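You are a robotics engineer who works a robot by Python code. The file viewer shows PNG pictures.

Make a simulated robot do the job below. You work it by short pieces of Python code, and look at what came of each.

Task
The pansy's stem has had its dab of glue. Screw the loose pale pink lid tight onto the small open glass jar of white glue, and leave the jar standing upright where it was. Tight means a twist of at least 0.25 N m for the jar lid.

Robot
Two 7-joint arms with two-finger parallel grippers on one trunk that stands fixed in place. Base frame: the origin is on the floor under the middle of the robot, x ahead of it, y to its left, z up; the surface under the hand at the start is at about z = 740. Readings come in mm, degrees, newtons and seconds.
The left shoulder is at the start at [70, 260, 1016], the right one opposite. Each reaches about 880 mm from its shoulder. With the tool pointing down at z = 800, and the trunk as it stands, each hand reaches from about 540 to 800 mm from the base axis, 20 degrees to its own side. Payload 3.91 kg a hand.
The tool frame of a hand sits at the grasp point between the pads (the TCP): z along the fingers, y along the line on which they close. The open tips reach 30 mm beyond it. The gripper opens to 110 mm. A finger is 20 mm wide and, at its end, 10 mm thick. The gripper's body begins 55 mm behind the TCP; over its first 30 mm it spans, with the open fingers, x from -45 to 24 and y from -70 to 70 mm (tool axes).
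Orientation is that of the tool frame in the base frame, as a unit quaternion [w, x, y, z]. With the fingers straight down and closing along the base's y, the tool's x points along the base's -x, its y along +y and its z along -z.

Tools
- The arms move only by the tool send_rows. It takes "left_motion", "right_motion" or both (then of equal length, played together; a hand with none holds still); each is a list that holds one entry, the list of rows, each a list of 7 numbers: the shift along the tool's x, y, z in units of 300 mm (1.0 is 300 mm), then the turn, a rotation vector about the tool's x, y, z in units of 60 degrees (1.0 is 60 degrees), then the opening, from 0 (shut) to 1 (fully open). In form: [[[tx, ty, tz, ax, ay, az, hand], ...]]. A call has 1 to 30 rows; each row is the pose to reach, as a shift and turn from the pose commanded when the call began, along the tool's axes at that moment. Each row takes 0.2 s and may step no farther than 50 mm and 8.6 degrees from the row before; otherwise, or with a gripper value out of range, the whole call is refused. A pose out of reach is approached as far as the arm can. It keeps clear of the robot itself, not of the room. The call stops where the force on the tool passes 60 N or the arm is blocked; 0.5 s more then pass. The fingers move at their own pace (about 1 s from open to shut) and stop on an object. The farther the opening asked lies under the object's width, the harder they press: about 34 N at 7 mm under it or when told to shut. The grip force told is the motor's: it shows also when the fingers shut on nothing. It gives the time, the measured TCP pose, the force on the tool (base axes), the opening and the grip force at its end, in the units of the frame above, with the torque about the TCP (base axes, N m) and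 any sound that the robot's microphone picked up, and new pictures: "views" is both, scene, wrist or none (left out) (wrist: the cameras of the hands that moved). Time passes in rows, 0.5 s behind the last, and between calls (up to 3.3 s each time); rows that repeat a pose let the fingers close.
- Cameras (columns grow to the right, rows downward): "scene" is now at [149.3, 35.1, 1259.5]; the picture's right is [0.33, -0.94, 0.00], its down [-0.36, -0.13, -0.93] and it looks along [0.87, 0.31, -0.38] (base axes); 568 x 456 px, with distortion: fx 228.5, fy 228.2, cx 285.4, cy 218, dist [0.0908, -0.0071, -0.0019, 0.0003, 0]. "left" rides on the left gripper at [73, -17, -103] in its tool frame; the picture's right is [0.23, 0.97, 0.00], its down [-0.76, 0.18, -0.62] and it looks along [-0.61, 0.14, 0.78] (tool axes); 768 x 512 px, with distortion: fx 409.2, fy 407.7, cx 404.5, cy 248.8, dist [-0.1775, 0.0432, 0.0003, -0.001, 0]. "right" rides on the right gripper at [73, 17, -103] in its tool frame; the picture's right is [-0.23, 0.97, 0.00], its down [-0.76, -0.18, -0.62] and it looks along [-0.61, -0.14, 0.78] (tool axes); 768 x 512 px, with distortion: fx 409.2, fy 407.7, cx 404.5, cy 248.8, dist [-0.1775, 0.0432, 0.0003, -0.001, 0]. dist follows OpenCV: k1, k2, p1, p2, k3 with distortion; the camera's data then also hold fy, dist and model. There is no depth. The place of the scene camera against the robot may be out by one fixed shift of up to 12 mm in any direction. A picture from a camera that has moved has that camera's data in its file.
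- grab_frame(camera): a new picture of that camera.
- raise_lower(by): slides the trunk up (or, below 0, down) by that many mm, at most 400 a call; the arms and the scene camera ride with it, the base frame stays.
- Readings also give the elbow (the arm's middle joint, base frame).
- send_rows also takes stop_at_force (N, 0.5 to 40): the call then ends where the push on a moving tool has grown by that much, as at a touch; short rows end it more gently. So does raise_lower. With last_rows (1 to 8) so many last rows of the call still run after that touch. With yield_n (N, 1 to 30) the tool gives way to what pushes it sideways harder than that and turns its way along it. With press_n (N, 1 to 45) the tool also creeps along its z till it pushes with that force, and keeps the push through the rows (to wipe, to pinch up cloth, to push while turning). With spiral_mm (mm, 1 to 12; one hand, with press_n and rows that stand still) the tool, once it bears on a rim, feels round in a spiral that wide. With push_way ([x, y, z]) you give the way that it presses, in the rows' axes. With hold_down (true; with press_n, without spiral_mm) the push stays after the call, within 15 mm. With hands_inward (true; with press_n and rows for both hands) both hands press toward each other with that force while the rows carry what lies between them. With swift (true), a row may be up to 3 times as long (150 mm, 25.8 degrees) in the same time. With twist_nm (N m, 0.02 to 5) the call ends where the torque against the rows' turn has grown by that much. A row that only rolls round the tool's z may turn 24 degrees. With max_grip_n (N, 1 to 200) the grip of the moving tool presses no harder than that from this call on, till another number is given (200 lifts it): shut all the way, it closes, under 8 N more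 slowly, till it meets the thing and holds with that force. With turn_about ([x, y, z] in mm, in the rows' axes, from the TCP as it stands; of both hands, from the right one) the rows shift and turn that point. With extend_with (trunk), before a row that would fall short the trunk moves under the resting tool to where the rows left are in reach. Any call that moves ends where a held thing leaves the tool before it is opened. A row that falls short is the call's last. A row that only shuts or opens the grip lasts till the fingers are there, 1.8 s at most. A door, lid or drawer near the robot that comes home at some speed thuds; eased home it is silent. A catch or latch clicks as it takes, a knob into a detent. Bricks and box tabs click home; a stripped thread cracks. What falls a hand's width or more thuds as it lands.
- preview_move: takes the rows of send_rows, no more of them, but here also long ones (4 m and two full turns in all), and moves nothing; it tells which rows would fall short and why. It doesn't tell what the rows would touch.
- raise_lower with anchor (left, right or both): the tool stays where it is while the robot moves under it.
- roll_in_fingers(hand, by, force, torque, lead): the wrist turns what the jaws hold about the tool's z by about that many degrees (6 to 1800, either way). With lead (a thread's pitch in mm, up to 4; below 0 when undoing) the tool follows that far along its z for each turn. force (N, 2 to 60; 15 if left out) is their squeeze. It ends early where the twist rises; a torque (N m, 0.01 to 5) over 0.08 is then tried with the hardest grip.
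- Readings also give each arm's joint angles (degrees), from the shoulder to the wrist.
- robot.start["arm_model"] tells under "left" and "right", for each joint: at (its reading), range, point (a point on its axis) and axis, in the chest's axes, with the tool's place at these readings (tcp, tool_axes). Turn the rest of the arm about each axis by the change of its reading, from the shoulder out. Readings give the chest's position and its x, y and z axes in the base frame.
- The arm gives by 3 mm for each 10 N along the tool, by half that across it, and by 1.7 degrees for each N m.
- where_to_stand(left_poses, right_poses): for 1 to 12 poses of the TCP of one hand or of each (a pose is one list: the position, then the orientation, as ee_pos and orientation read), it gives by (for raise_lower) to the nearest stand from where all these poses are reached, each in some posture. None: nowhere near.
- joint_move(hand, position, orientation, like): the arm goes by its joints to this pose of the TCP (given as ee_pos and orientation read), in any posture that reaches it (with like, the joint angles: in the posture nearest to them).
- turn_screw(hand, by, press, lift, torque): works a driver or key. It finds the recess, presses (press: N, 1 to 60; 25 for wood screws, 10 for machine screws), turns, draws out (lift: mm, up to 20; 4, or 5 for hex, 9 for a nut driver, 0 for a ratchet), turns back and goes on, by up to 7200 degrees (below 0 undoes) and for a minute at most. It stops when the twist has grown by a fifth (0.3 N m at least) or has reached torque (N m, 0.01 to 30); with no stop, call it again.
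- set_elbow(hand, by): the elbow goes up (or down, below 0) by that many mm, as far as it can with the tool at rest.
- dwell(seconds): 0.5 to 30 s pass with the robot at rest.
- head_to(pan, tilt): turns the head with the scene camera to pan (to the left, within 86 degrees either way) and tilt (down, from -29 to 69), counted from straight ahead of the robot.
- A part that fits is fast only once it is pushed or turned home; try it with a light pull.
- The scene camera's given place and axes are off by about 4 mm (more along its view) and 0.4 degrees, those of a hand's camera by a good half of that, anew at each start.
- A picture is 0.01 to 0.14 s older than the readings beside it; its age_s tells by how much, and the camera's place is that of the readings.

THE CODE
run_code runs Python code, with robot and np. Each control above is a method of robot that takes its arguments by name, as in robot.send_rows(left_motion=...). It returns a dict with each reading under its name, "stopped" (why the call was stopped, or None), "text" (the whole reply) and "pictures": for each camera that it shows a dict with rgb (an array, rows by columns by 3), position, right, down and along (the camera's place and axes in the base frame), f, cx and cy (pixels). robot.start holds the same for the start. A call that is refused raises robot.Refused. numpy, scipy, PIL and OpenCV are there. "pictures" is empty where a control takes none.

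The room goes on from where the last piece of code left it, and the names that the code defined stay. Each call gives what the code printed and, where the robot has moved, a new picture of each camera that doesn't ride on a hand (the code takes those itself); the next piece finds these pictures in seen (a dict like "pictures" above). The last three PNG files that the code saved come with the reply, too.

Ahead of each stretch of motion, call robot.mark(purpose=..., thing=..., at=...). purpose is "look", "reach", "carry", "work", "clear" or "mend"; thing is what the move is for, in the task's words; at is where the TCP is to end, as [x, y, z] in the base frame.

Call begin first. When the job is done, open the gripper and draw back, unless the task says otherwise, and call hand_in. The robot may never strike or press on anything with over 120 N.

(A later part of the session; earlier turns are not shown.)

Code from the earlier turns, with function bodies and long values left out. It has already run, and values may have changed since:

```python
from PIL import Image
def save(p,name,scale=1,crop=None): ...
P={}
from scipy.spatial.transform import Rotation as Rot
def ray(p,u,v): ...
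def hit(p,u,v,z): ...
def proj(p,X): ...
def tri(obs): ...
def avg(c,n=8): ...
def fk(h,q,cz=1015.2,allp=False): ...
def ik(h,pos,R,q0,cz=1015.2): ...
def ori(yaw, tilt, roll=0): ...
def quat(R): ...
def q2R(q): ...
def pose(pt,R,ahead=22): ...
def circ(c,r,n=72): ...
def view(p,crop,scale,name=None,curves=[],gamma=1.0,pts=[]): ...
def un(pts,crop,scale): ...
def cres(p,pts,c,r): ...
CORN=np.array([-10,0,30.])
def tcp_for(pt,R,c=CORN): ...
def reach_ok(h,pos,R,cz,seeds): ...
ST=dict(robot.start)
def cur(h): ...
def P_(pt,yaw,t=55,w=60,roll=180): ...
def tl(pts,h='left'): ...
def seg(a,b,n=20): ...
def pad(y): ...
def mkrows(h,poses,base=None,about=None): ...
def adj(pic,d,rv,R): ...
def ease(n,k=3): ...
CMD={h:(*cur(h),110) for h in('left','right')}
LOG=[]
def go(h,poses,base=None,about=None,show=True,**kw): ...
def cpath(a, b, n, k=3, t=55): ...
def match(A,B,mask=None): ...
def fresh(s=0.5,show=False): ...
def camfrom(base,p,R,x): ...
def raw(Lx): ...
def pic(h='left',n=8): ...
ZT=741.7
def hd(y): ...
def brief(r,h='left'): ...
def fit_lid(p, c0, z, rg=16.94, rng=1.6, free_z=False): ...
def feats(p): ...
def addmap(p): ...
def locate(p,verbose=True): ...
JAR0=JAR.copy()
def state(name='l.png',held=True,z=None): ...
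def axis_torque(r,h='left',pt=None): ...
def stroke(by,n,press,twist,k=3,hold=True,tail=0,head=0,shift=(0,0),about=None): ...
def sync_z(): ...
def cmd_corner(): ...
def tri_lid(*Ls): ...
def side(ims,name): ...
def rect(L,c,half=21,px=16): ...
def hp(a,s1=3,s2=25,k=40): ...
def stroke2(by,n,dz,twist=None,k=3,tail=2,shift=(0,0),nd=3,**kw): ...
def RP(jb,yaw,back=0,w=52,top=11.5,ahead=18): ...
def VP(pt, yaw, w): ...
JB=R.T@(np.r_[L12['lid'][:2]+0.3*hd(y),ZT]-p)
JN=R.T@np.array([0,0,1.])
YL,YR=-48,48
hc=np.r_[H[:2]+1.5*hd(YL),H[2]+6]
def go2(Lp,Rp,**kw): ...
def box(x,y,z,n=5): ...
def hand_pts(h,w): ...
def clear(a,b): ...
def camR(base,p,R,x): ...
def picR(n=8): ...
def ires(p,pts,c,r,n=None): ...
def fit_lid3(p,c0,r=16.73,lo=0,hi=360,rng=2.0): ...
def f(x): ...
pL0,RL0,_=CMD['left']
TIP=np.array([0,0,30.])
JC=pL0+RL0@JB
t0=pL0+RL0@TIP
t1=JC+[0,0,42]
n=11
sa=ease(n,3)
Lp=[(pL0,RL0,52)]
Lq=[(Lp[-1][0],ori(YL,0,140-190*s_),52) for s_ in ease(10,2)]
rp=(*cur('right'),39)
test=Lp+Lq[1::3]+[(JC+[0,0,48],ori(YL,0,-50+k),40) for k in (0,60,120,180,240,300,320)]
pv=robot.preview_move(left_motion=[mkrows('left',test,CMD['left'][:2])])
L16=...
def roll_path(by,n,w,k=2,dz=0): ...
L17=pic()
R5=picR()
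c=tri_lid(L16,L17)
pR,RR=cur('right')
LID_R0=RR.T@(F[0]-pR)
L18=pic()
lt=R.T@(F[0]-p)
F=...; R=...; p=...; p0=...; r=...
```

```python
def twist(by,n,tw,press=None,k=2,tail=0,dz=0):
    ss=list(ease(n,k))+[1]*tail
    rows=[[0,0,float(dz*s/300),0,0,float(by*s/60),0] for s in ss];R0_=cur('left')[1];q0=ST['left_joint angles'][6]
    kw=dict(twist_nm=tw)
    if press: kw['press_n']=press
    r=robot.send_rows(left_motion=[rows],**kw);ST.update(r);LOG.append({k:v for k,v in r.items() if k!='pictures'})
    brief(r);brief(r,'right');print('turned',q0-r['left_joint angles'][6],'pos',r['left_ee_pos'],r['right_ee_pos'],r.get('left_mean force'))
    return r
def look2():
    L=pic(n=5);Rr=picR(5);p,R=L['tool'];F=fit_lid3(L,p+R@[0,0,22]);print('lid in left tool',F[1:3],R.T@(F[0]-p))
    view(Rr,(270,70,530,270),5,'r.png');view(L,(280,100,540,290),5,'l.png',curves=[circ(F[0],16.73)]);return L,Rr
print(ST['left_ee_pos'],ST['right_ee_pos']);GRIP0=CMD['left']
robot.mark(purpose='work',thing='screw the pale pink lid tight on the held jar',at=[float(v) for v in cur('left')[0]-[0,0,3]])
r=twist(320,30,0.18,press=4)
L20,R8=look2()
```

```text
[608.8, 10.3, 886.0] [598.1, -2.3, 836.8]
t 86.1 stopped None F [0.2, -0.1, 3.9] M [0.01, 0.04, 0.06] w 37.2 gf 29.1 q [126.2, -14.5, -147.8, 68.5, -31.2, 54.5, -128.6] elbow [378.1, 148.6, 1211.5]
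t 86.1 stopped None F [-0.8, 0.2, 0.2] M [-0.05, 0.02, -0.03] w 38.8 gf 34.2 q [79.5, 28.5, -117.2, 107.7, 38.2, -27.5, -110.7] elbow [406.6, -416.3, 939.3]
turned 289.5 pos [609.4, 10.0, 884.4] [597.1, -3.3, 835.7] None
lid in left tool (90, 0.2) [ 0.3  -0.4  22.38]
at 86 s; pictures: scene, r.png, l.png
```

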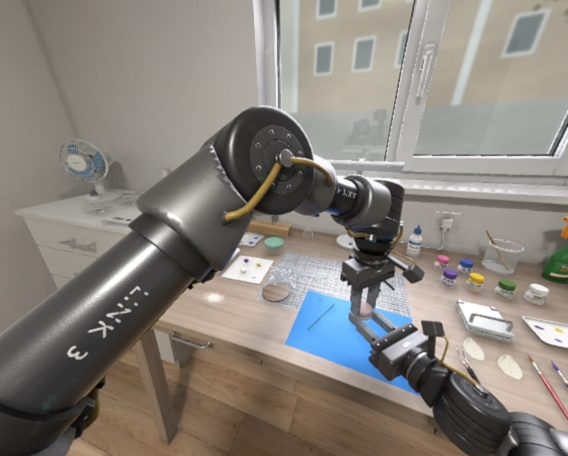

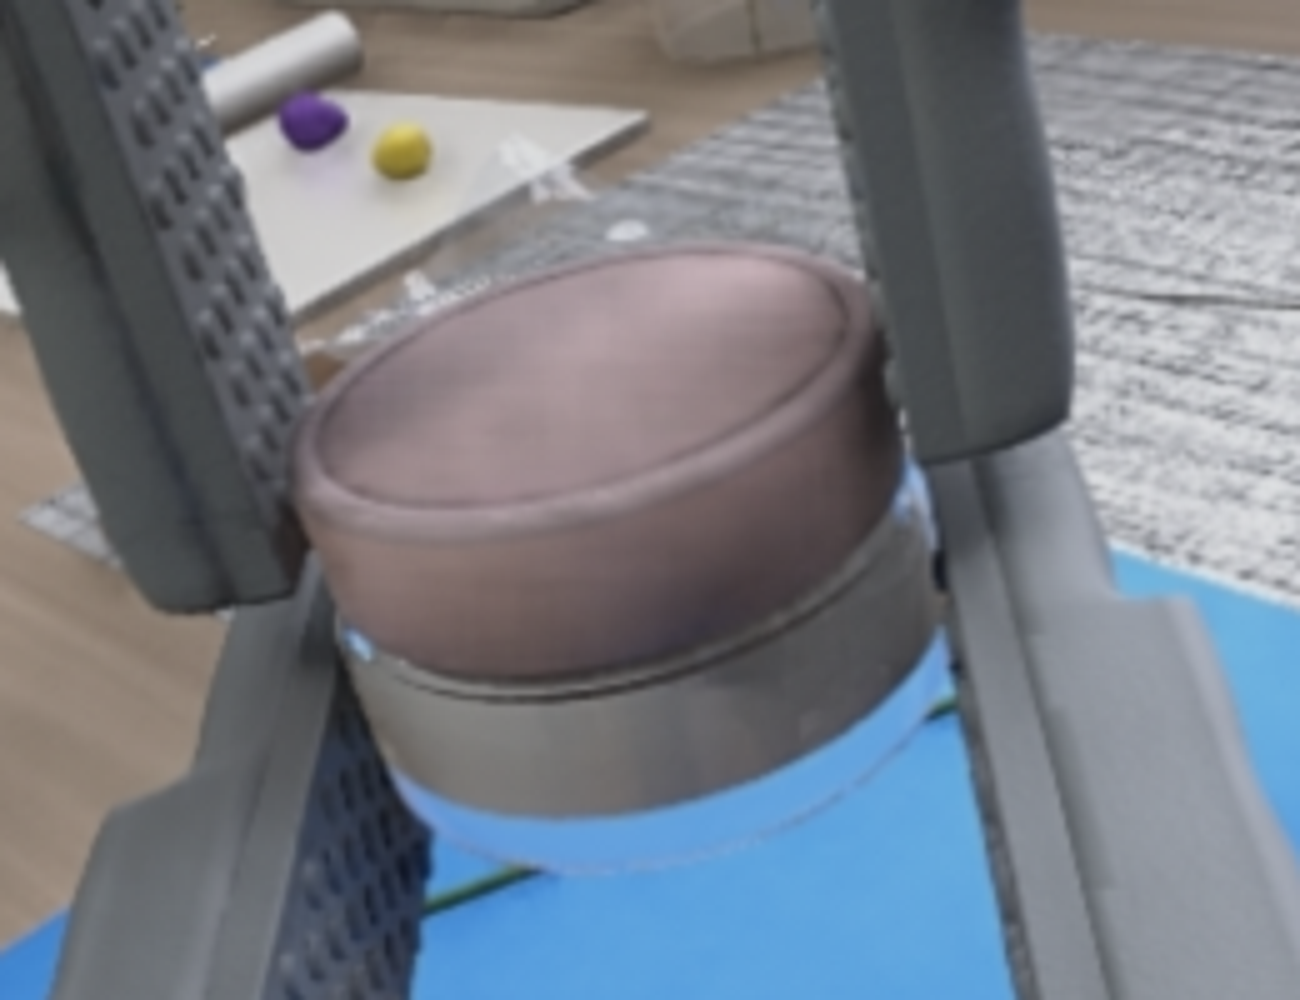

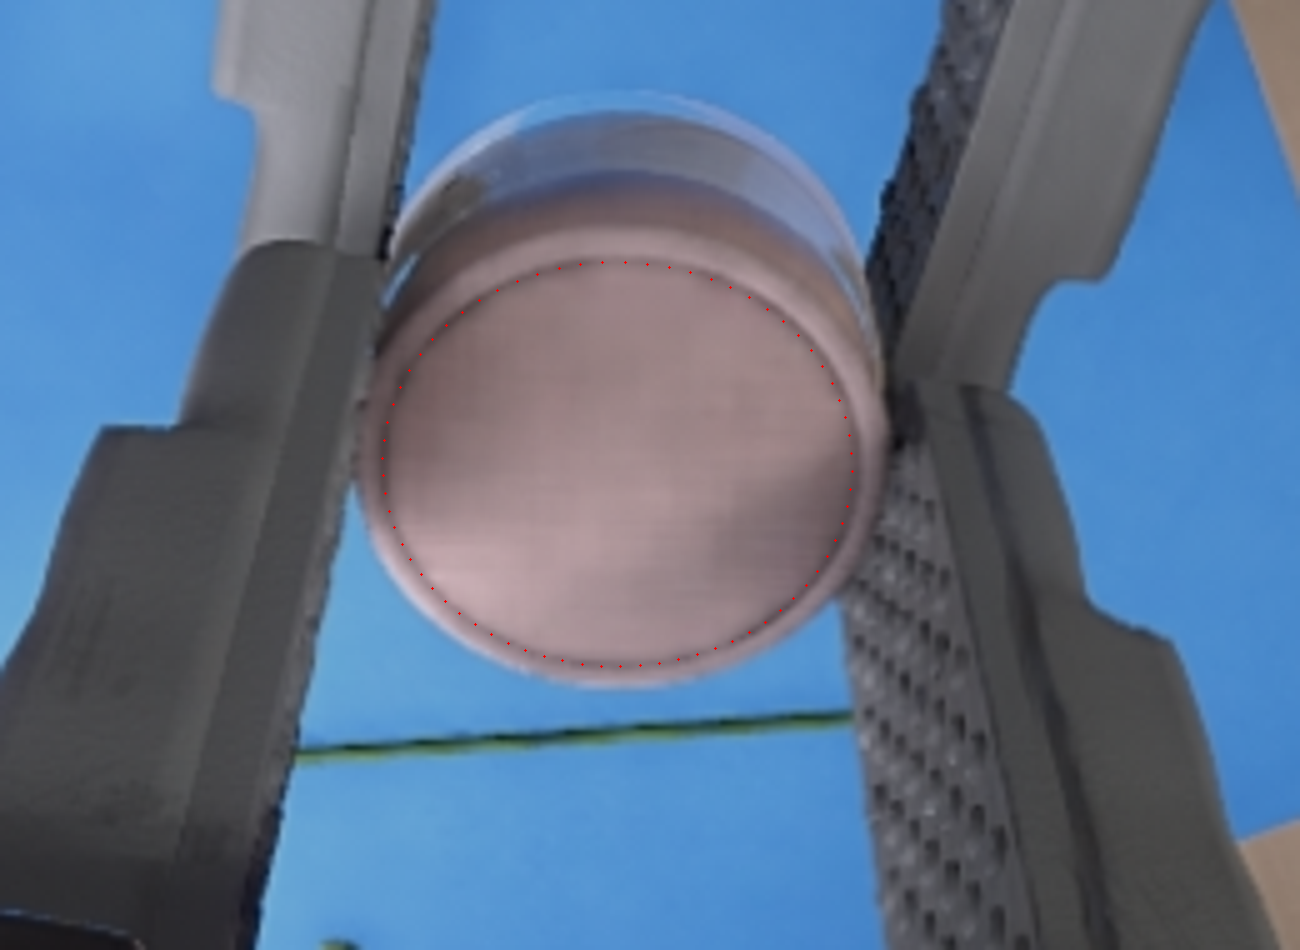

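```python
print([l for l in r['text'].splitlines() if 'allow' in l])
pR,RR=cur('right');F=fit_lid3(R8,pR+RR@[24.5,0,17.2]);print(F[1:3],RR.T@(F[0]-pR),LID_R0)
ok=[a for a in (20,25,30,35,38,42) if 'every row' in robot.preview_move(left_motion=[[[0,0,0,0,0,a/60,0]]])['text']];print(ok)
a=min(max(ok),38)
r=twist(a,7,0.25,dz=0.3,tail=2);TURNED=320+a
L21,R9=look2()
pR,RR=cur('right');F=fit_lid3(R9,pR+RR@[24.5,0,17.2]);print(F[1:3],RR.T@(F[0]-pR))
```

```text
["left joints allow a turn about the tool's z of: [40.0, -330.0]"]
(88, 0.31) [24.49  0.18 17.81] [27.13  0.28 17.2 ]
[20, 25, 30, 35, 38, 42]
t 87.8 stopped stopped in row 6 (left hand): the torque grew by the amount asked; the commanded pose is now the measured one F [0.3, 0.4, 0.8] M [0.01, -0.01, -0.32] w 37.2 gf 28.3 q [126.0, -14.4, -147.3, 68.2, -32.4, 54.4, -155.4] elbow [377.0, 148.9, 1209.7]
  > stopped in row 6 (left hand): the torque grew by the amount asked; the commanded pose is now the measured one
t 87.8 stopped stopped in row 6 (left hand): the torque grew by the amount asked; the commanded pose is now the measured one F [0.0, -0.6, -1.0] M [0.02, -0.02, 0.31] w 38.8 gf 33.0 q [79.5, 28.5, -117.2, 107.7, 38.0, -27.3, -110.5] elbow [408.3, -417.2, 937.9]
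  > stopped in row 6 (left hand): the torque grew by the amount asked; the commanded pose is now the measured one
turned 26.80000000000001 pos [609.5, 9.8, 884.4] [597.3, -3.4, 835.8] None
lid in left tool (90, 0.1) [ 0.33 -0.32 22.16]
(60, 0.19) [24.36  0.24 17.49]
at 88 s; pictures: scene, r.png, l.png
```

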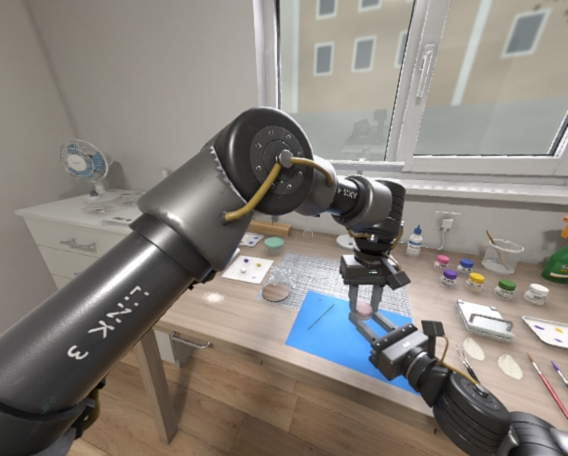

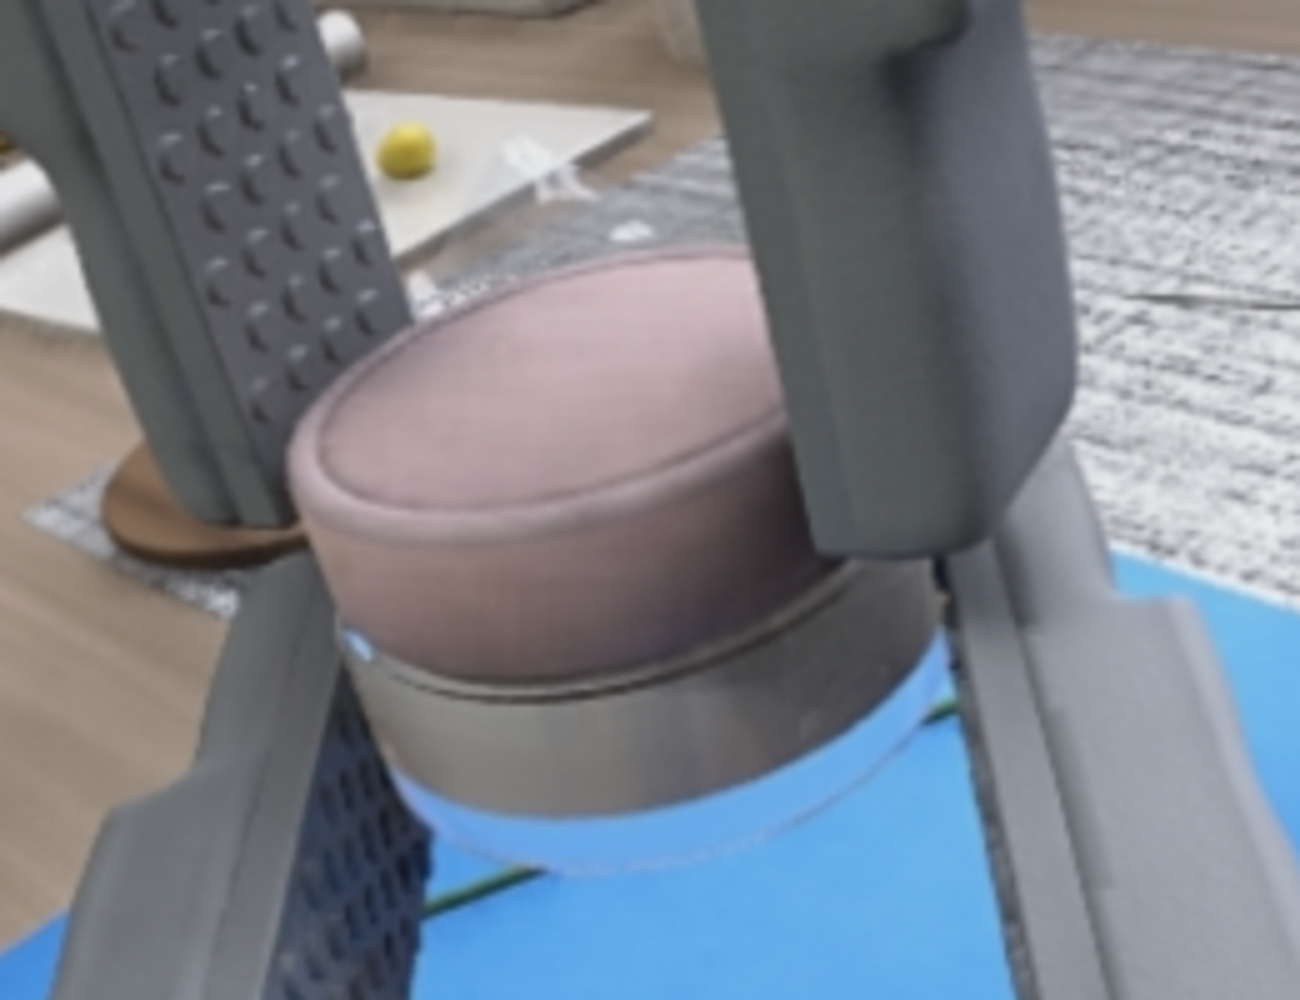

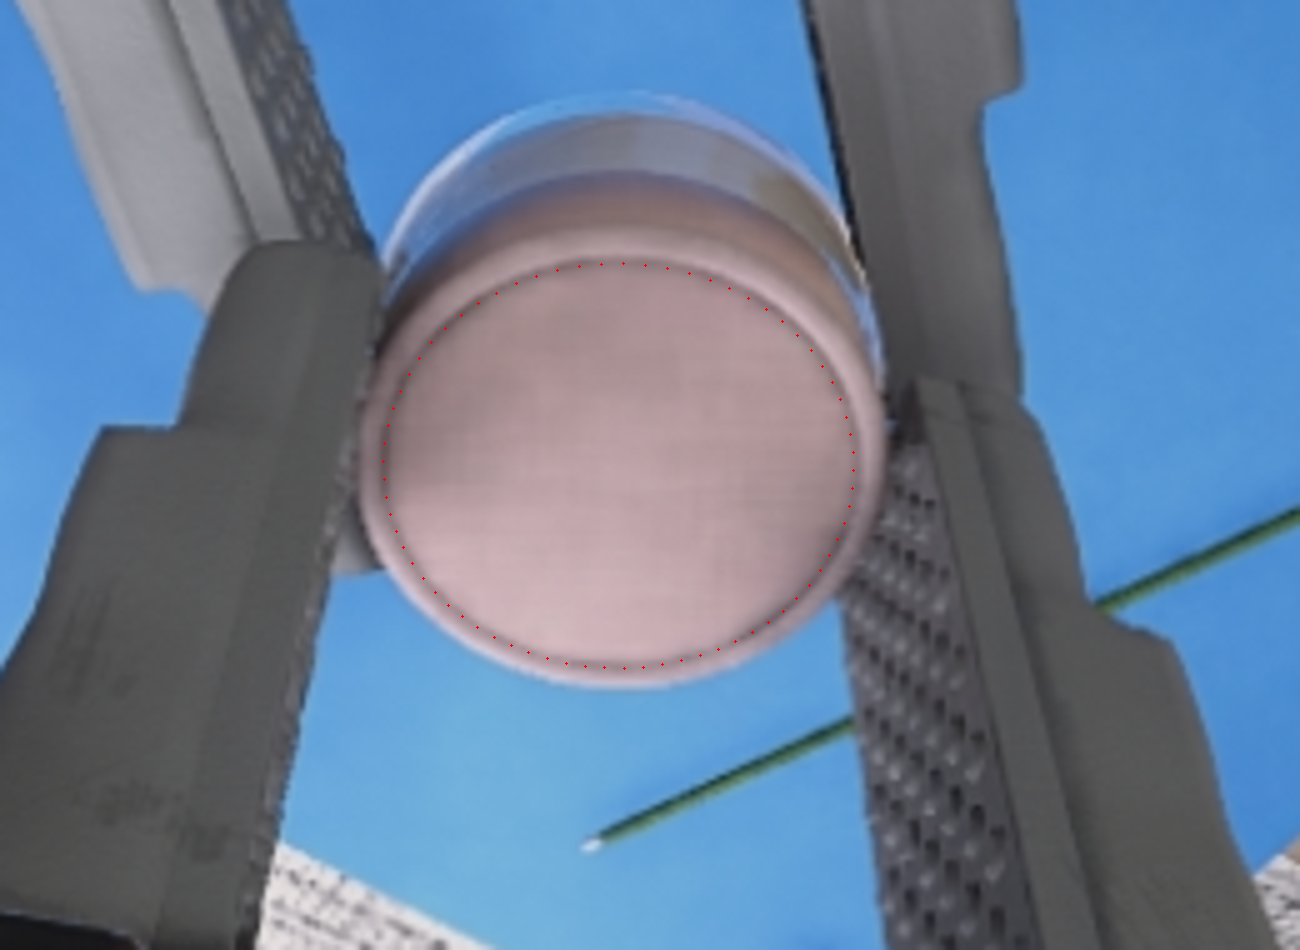

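```python
def tz(r):
    return r['left_moment'][2],-(np.array(r['right_moment'])-np.cross(cur('right')[1]@[0,0,.0175],r['right_wrist_force']))[2]
tot=0
for a in (3,2.5,2.5,2.5):
    r=twist(a,3,1.2,k=1);tot+=a;t=tz(r);print('>>',tot,t,[l for l in r['text'].splitlines() if 'allow' in l])
    if r['stopped'] or np.mean(t)>0.36: break
```

```text
t 88.6 stopped None F [2.8, -0.2, 0.7] M [0.03, -0.02, 0.31] w 37.2 gf 28.7 q [126.1, -14.6, -147.7, 68.2, -31.7, 54.5, -156.7] elbow [378.0, 150.3, 1203.7]
t 88.6 stopped None F [-1.5, 0.1, 0.0] M [0.01, -0.08, -0.29] w 38.8 gf 33.4 q [79.1, 28.3, -117.0, 108.0, 38.7, -28.7, -111.4] elbow [407.9, -415.7, 936.2]
turned 1.299999999999983 pos [609.4, 9.4, 883.1] [597.2, -3.7, 835.7] None
>> 3 (0.31, np.float64(0.31033980854279797)) ["left joints allow a turn about the tool's z of: [10.0, -360.0]"]
t 89.5 stopped None F [0.9, -0.9, 0.8] M [-0.04, 0.01, 0.39] w 37.2 gf 29.1 q [126.1, -14.6, -147.7, 68.1, -31.7, 54.5, -159.1] elbow [378.0, 150.3, 1203.7]
t 89.5 stopped None F [0.3, 0.2, 0.1] M [-0.02, -0.02, -0.37] w 38.8 gf 33.5 q [79.1, 28.2, -116.9, 108.0, 38.7, -29.0, -111.5] elbow [409.9, -416.8, 937.7]
turned 2.4000000000000057 pos [609.2, 9.1, 882.5] [597.6, -3.4, 835.7] None
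>> 5.5 (0.39, np.float64(0.3685823824116348)) ["left joints allow a turn about the tool's z of: [10.0, -360.0]"]
at 89 s; pictures: scene
```

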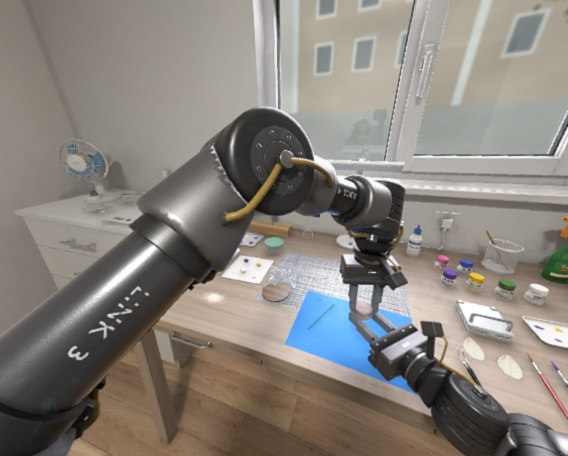

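```python
L22,R10=look2()
ls=LOG[-3];print(ls['stopped'])
Rc=q2R(ls['left_orientation'])@Rot.from_euler('z',5.5,degrees=True).as_matrix()
CMD['left']=(np.array(ls['left_ee_pos']),Rc,0)
M=ori(YL,0,0).T@Rc;roll0=np.degrees(np.arctan2(M[1,0],M[0,0]))%360;print(roll0,Rc[:,2]*57.3)
pL0=CMD['left'][0];t0=pL0+Rc@TIP
endp=P_(np.r_[hc[:2]+[-0.5,-1.0],hc[2]+13],YL,55,52);t1=endp[0]+endp[1]@TIP
Lp=[(pL0,Rc,52)]
ss=np.linspace(0,1,201);Of=lambda s:ori(YL,55*s**1.8,180+(roll0-180)*(1-s)**1.5)
Rs=[Of(s) for s in ss];al=np.r_[0,np.cumsum([np.degrees(Rot.from_matrix(a.T@b).magnitude()) for a,b in zip(Rs,Rs[1:])])]
for e in ease(19,3):
    s_=np.interp(e*al[-1],al,ss);R=Of(s_);t=t0+(t1-t0)*s_**2+[0,0,13*np.sin(np.pi*e)]
    Lp.append((t-R@TIP,R,52))
rp=(*cur('right'),39)
print([clear(a,rp)[0] for a in Lp],al[-1])
pv=robot.preview_move(left_motion=[mkrows('left',Lp,CMD['left'][:2])]);print(pv['text'])
if 'every row' in pv['text'] and min(clear(a,rp)[0] for a in Lp[1:])>=6:
    robot.mark(purpose='reach',thing='closed glue jar, to take it back',at=[float(v) for v in P_(hc,YL)[0]])
    r=go('left',Lp,show=False);brief(r);brief(r,'right')
    L23=pic();R11=picR();p,R=L23['tool'];pR,RR=cur('right')
    F=fit_lid3(L23,pR+RR@[24.4,0,17.5],rng=3);print(F[:3],'corner',p+R@CORN,'tilt',R@JN*57.3)
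    view(R11,(230,50,530,270),4.5,'r.png');view(L23,(280,100,540,310),5,'l.png',curves=[circ(F[0],16.73)])
```

```text
lid in left tool (90, 0.1) [ 0.33 -0.3  22.14]
stopped in row 6 (left hand): the torque grew by the amount asked; the commanded pose is now the measured one
296.521180642028 [ -0.23  -0.04 -57.3 ]
[9, 9, 11, 14, 15, 16, 17, 18, 17, 17, 17, 15, 13, 13, 13, 14, 16, 18, 18, 18] 136.28627198772506
every row is in reach
err [-0.6  -0.49 -0.3 ] [-0.05 -0.06  0.83] corner [610.14   7.56 853.73]
t 94.2 stopped None F [-0.8, 0.5, 0.1] M [0.02, -0.01, 0.02] w 52.6 gf 0.0 q [101.2, 28.4, -102.4, 111.2, -32.9, -23.8, -62.5] elbow [412.6, 413.8, 1076.1]
t 94.2 stopped None F [0.4, 0.9, 0.2] M [-0.02, 0.0, 0.02] w 38.8 gf 33.7 q [79.3, 28.4, -117.1, 107.8, 38.3, -28.1, -110.9] elbow [407.8, -416.8, 938.6]
(array([609.62,  10.65, 862.04]), 90, 0.11) corner [610.14   7.56 853.73] tilt [ 0.03  0.28 57.3 ]
at 94 s; pictures: scene, r.png, l.png
```

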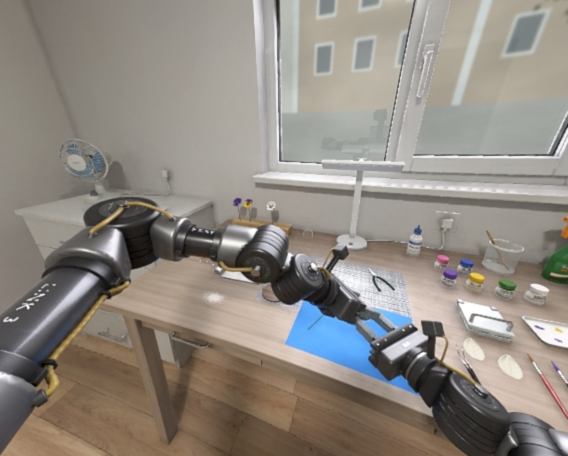

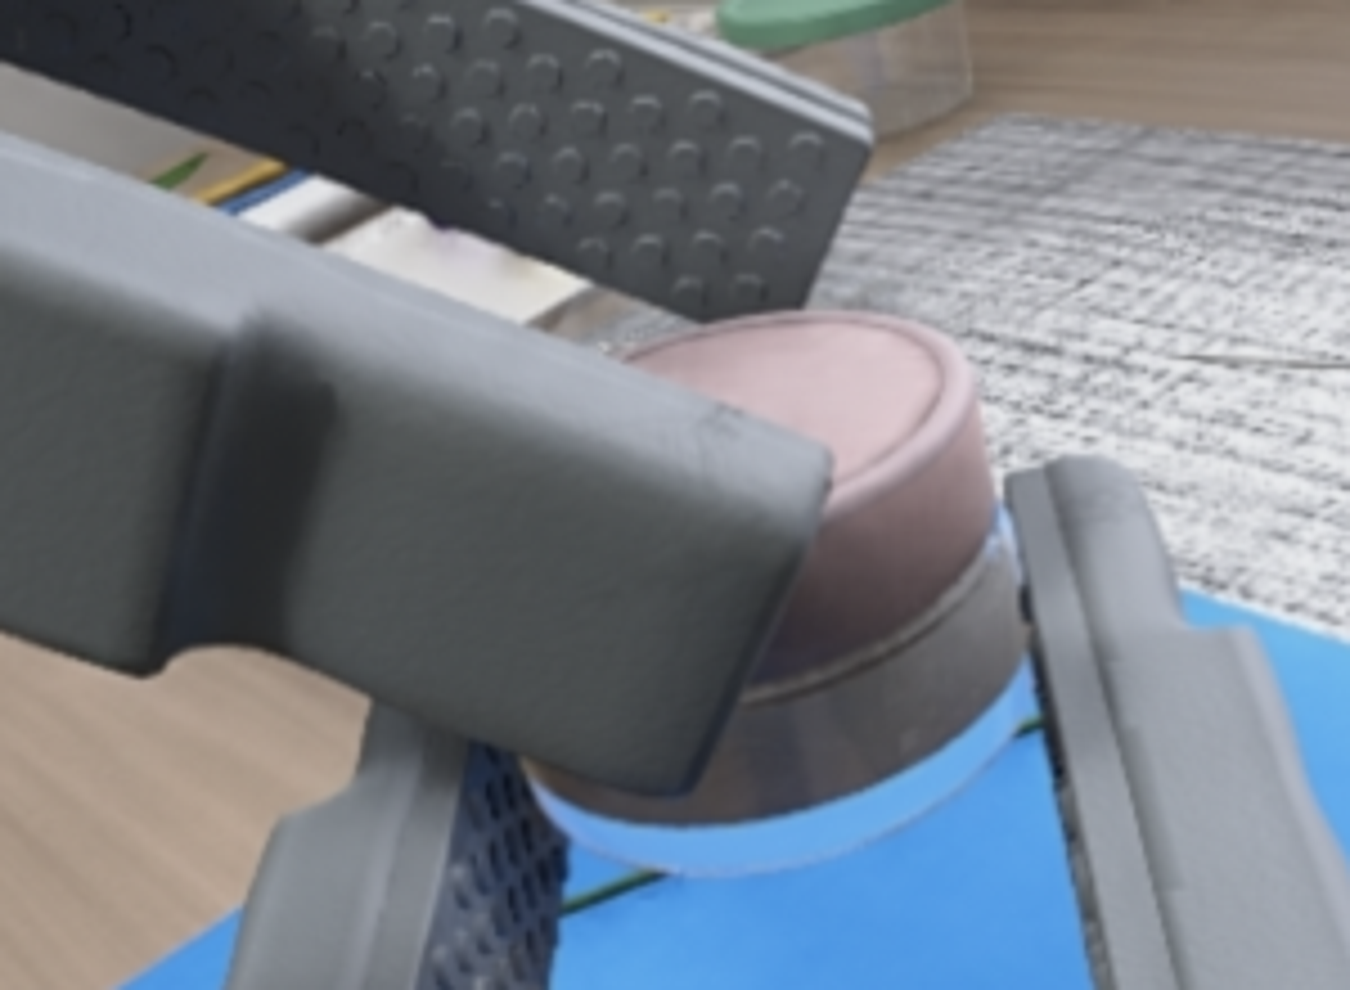

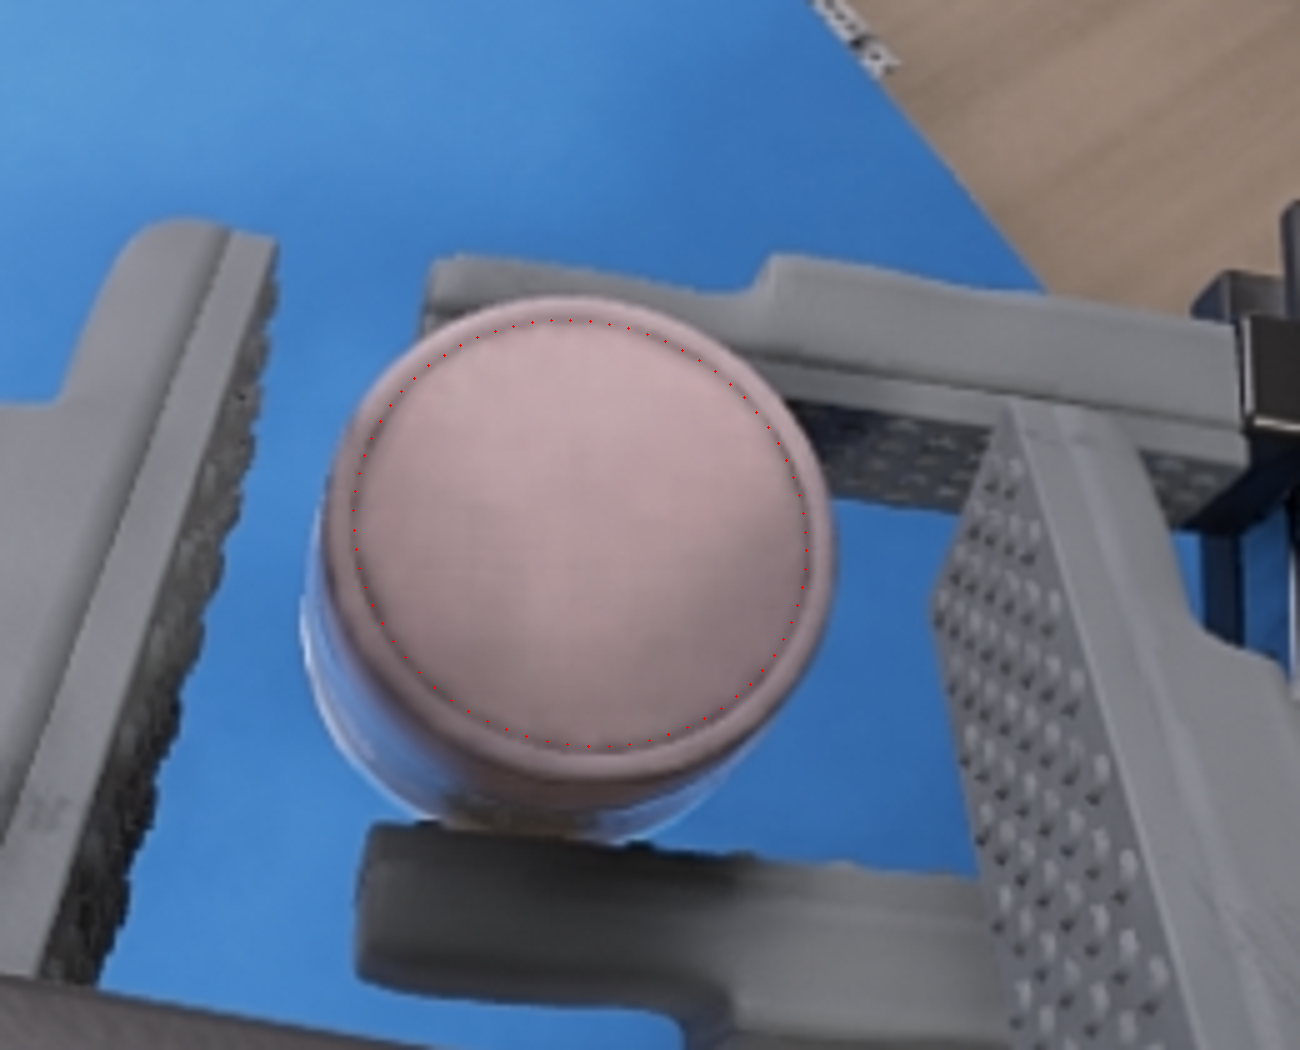

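```python
c,y,w=cmd_corner();p,R=L23['tool']
d=np.r_[F[0][:2]+1.2*hd(y),F[0][2]-25.3+6.3]-(p+R@CORN);print(d)
r=go('left',cpath((c,y,52),(c+d,y,48),4,2)+[P_(c+d,y,55,0)],show=False);brief(r);brief(r,'right')
L24=pic();R12=picR();p,R=L24['tool'];F=fit_lid3(L24,F[0],rng=3);print(F[:3],'corner',p+R@CORN)
JB2=R.T@(F[0]-[0,0,25.3]-p);print(JB2,JB)
view(R12,(230,50,530,270),4.5,'r.png');view(L24,(280,100,540,310),5,'l.png',curves=[circ(F[0],16.73)])
```

```text
[  0.29   2.2  -10.69]
err [-0.68  0.71 -0.71] [-0.22  0.06  0.67] corner [610.24  10.85 842.64]
t 96.2 stopped None F [-1.9, -0.3, 0.9] M [-0.03, 0.04, -0.05] w 38.7 gf 30.6 q [99.8, 28.8, -102.7, 111.2, -31.7, -24.4, -64.0] elbow [410.7, 414.0, 1068.3]
t 96.2 stopped None F [1.6, 1.5, -0.5] M [0.01, 0.03, -0.04] w 38.8 gf 33.6 q [79.4, 28.3, -117.0, 107.8, 38.2, -28.2, -110.9] elbow [409.1, -414.9, 935.5]
(array([610.18,  11.71, 861.29]), 90, 0.1) corner [610.24  10.85 842.64]
[-15.83  -0.56  33.25] [-15.66  -0.48  32.29]
at 96 s; pictures: scene, r.png, l.png
```

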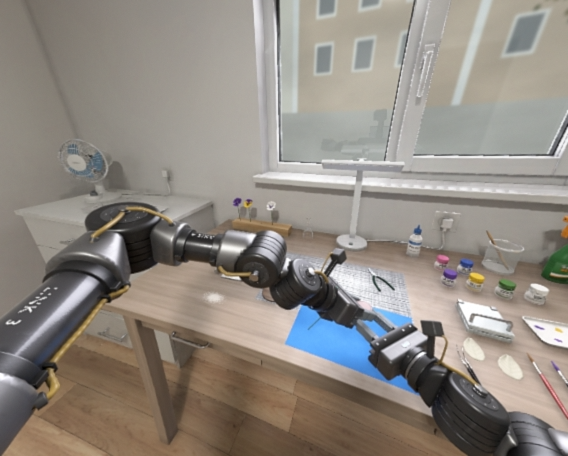

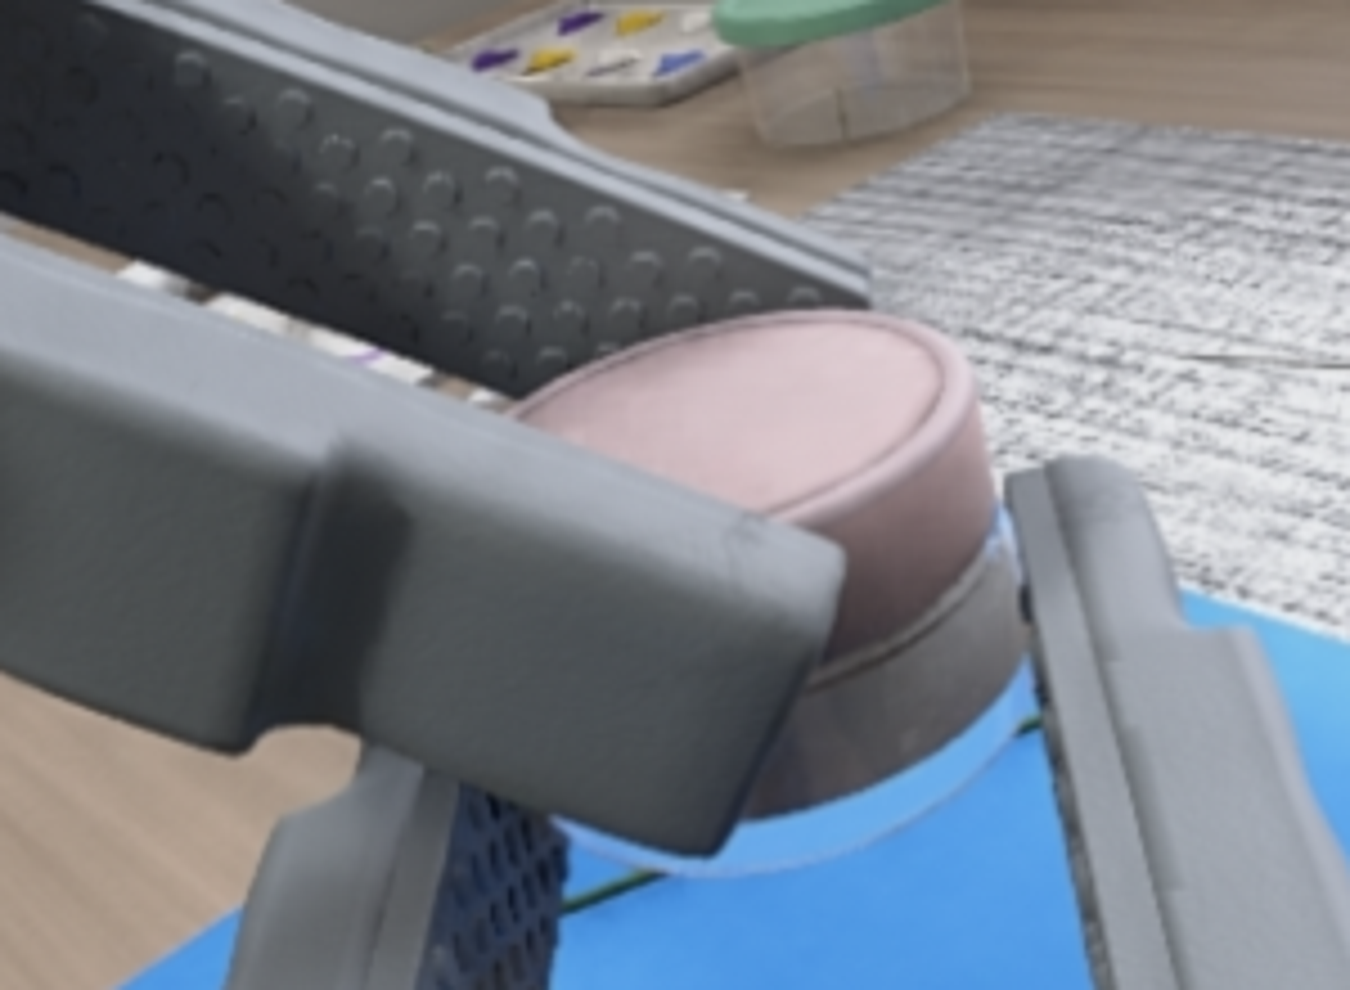

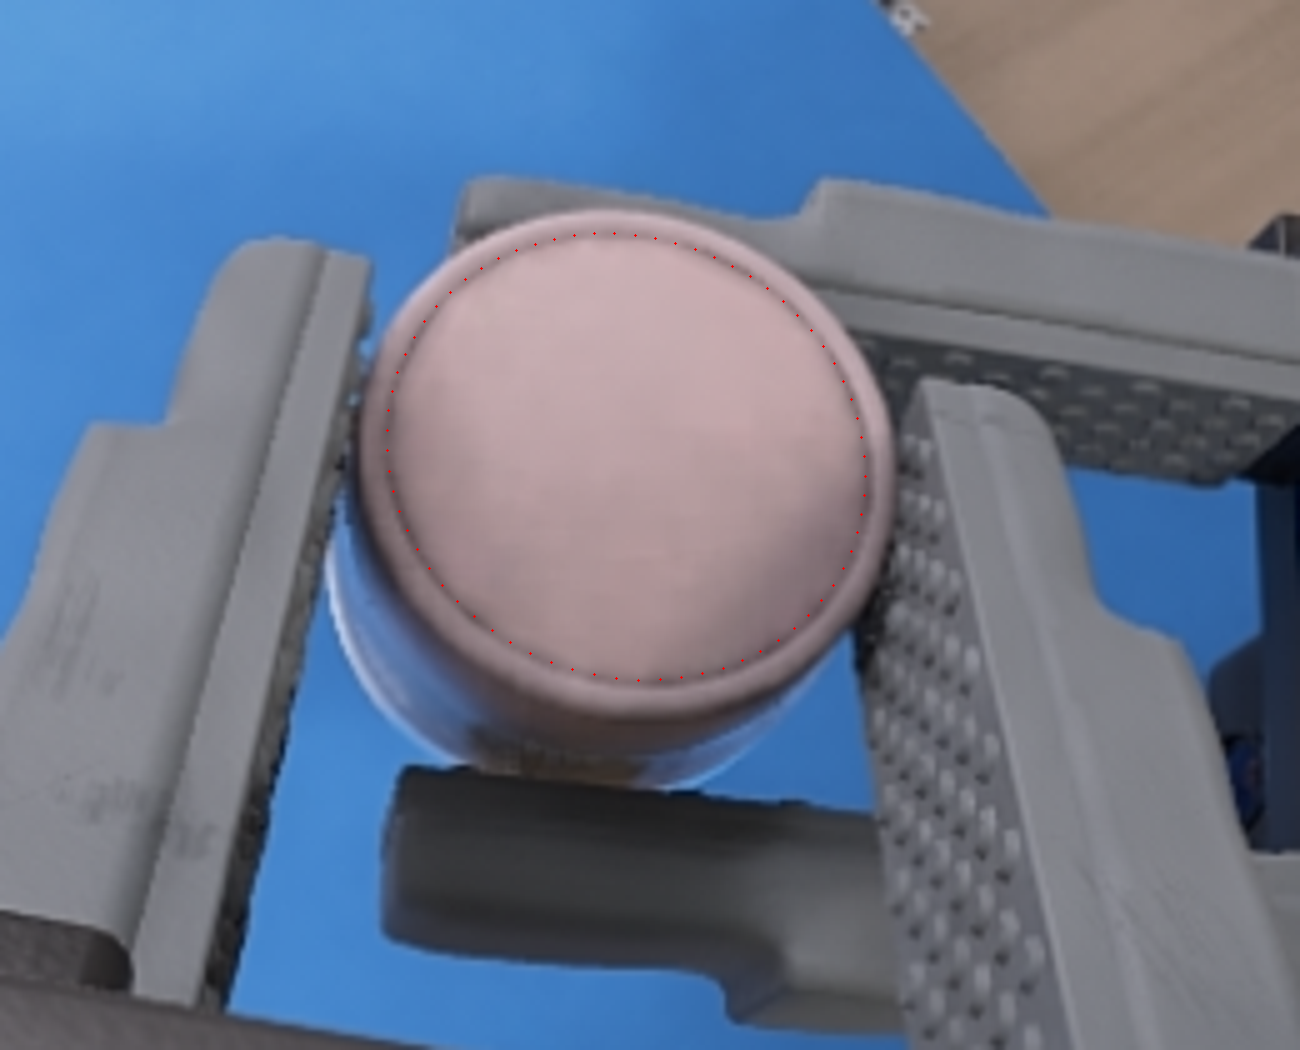

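```python
p0,Rr,_=CMD['right']
Rp=[(p0,Rr,54)]+[(p0-Rr[:,2]*95*s+np.array([35,-45,35])*max(0,(s-.4)/.6)**2,Rr,54+40*max(0,(s-.5)/.5)) for s in ease(9,3)]
c,y,w=cmd_corner();YE=-40
e=np.r_[JAR0+1.0*hd(YE)+[1.0,0],ZT+6.5+10]
Lp=[P_((1-s)**2*c+2*s*(1-s)*np.r_[c[:2]*.15+e[:2]*.85,c[2]-15]+s*s*e,y+(YE-y)*s,55,0) for s in ease(15,4)]
print([clear((*cur('left'),39),b)[0] for b in Rp])
pv1=robot.preview_move(right_motion=[mkrows('right',Rp,CMD['right'][:2])]);print(pv1['text'])
if 'every row' in pv1['text']:
    robot.mark(purpose='clear',thing='glue jar',at=[float(v) for v in Rp[-1][0]])
    r=go('right',Rp,show=False);brief(r,'right');brief(r)
    pv=robot.preview_move(left_motion=[mkrows('left',Lp,CMD['left'][:2])]);print(pv['text'])
    if not r['stopped'] and 'every row' in pv['text'] and r['left_grip_width']>37:
        robot.mark(purpose='carry',thing='closed glue jar back to where it stood',at=[float(v) for v in P_(e-[0,0,10],YE)[0]])
        r=go('left',Lp,show=False);brief(r)
        L25=locate(pic());p,R=L25['tool'];jb=p+R@JB2;print(jb,JAR0,R@JN*57.3)
        view(L25,(230,80,580,320),4,'l.png',curves=[circ(jb+[0,0,25.3],16.73),circ([*JAR0,ZT],19.6)])
```

```text
[12, 12, 12, 11, 11, 12, 24, 40, 51, 58]
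every row is in reach
err [-1.26 -0.45 -0.12] [-0.21  0.08 -0.82] corner [587.37 -95.63 862.39]
t 99.1 stopped None F [0.5, -0.3, 0.1] M [-0.01, -0.01, 0.0] w 94.4 gf 0.0 q [85.6, 47.4, -121.0, 121.0, 36.4, -20.9, -111.0] elbow [344.1, -518.9, 980.9]
t 99.1 stopped None F [-0.2, -0.3, -0.5] M [0.01, 0.01, -0.01] w 38.7 gf 30.1 q [99.7, 28.8, -102.7, 111.1, -31.7, -24.4, -64.0] elbow [410.7, 414.0, 1068.3]
every row is in reach
err [-1.5   2.46 -0.9 ] [ 0.01 -0.31  0.54] corner [806.18  87.33 757.38]
t 102.5 stopped None F [-1.4, -0.2, -0.4] M [0.01, -0.01, -0.01] w 38.7 gf 30.6 q [88.0, 20.6, -105.9, 63.0, -19.4, -0.1, -83.1] elbow [433.3, 364.8, 996.0]
locate 1647 corr [ 0.59 -0.97 -0.92 -0.03 -0.05 -0.05] res 0.14
[806.65  87.2  749.83] [805.66  85.38] [-0.3   0.25 57.3 ]
at 102 s; pictures: scene, l.png
```

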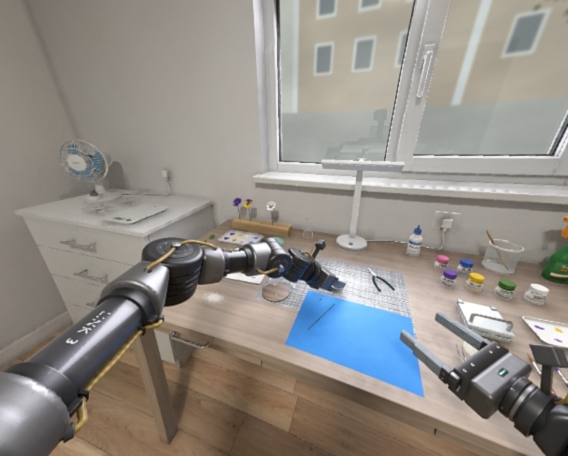

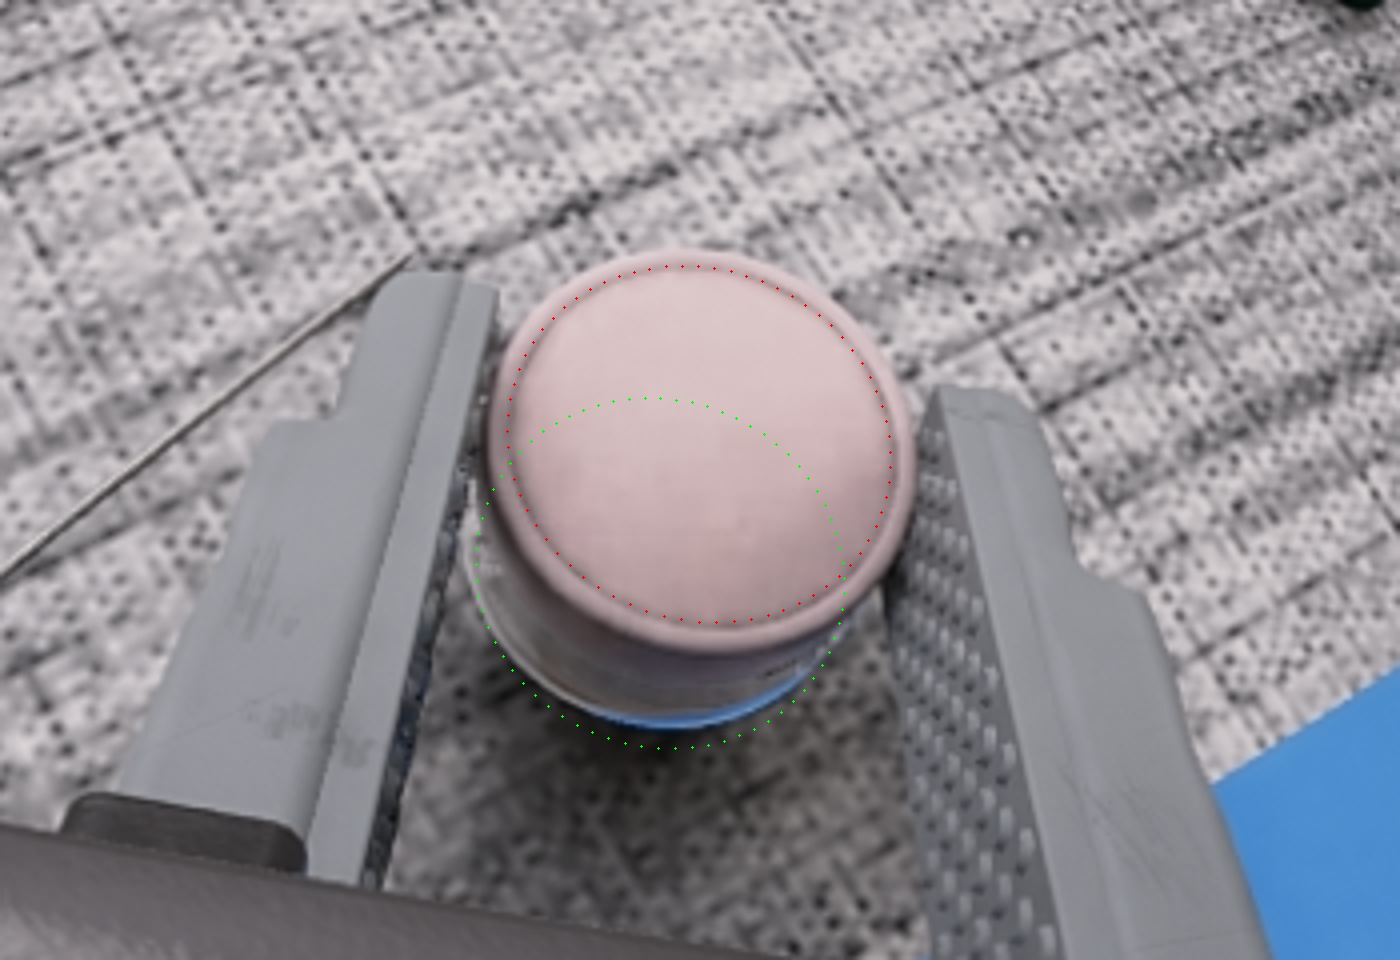

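```python
c,y,w=cmd_corner();dxy=JAR0-jb[:2];z0=cur('left')[0][2]
dz=np.cumsum([1.5,2.5,2,1.5,1,1,1,1])
r=go('left',[P_(np.r_[c[:2]+dxy*min(1,d/6),c[2]-d],y,55,0) for d in dz],show=False,stop_at_force=3);brief(r)
if r['stopped']: CMD['left']=P_(np.r_[c[:2]+dxy,c[2]+cur('left')[0][2]-z0],y,55,0)
L26=locate(pic(n=3));p,R=L26['tool'];jb=p+R@JB2;print(jb,JAR0)
```

```text
err [-0.71  2.38  1.7 ] [ 0.01 -0.31  0.54] corner [805.98  85.43 748.48]
t 104.6 stopped stopped in row 8 (left hand): the force on the tool changed by as much as was asked; the commanded pose now lies on the row's line, as far along as the tool got F [0.2, -0.5, 1.4] M [-0.04, -0.01, 0.0] w 38.7 gf 30.1 q [87.2, 20.3, -106.0, 62.5, -18.7, -0.3, -83.5] elbow [436.7, 365.4, 988.1]
  > stopped in row 8 (left hand): the force on the tool changed by as much as was asked; the commanded pose now lies on the row's line, as far along as the tool got
locate 1687 corr [ 0.17 -1.39 -0.09 -0.06 -0.09 -0.03] res 0.14
[806.06  84.87 741.77] [805.66  85.38]
at 105 s; pictures: scene
```

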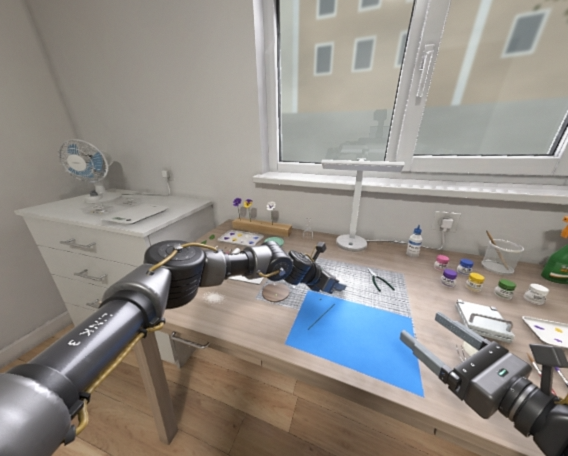

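```python
c,y,w=cmd_corner();e=np.r_[c[:2]-125*hd(y),c[2]+115]
Lp=[P_(c,y,55,54)]+[P_(c+(e-c)*s,y,55,54+40*max(0,(s-.25)/.75)) for s in ease(11,4)]
pv=robot.preview_move(left_motion=[mkrows('left',Lp,CMD['left'][:2])]);print(pv['text'])
if 'every row' in pv['text']:
    robot.mark(purpose='clear',thing='closed glue jar',at=[float(v) for v in Lp[-1][0]])
    r=go('left',Lp,show=False);brief(r)
    L27=locate(pic());F=fit_lid(L27,JAR0,ZT+25.3);print(F[:4],JAR0)
    save(L27,'l.png',1.8);R13=picR();save(R13,'r.png',1.8)
    S=avg('scene',6);a=view(P['scene'],(150,190,568,456),2.6);b=view(S,(150,190,568,456),2.6)
    im=Image.new('RGB',(a.width,a.height*2));im.paste(a,(0,0));im.paste(b,(0,a.height));im.save('s.png')
    print([l['t'] for l in LOG if 'sound' in l['text'].lower() or 'heard' in l['text'].lower()])
```

```text
every row is in reach
err [-2.15  0.73 -2.3 ] [-0.29  0.07  0.82] corner [708.67 164.07 862.04]
t 108.0 stopped None F [0.3, -0.8, 0.4] M [0.0, -0.04, 0.01] w 92.9 gf 0.0 q [100.3, 41.7, -102.0, 96.1, -30.8, -7.8, -75.5] elbow [367.3, 487.6, 1066.1]
locate 569 corr [ 1.31 -0.54 -1.83 -0.03 -0.24 -0.01] res 0.13
(array([806.16,  84.41]), np.float64(16.671615164183464), 67, np.float64(0.09606928670521242)) [805.66  85.38]
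[]
at 108 s; pictures: scene, l.png, r.png, s.png
```

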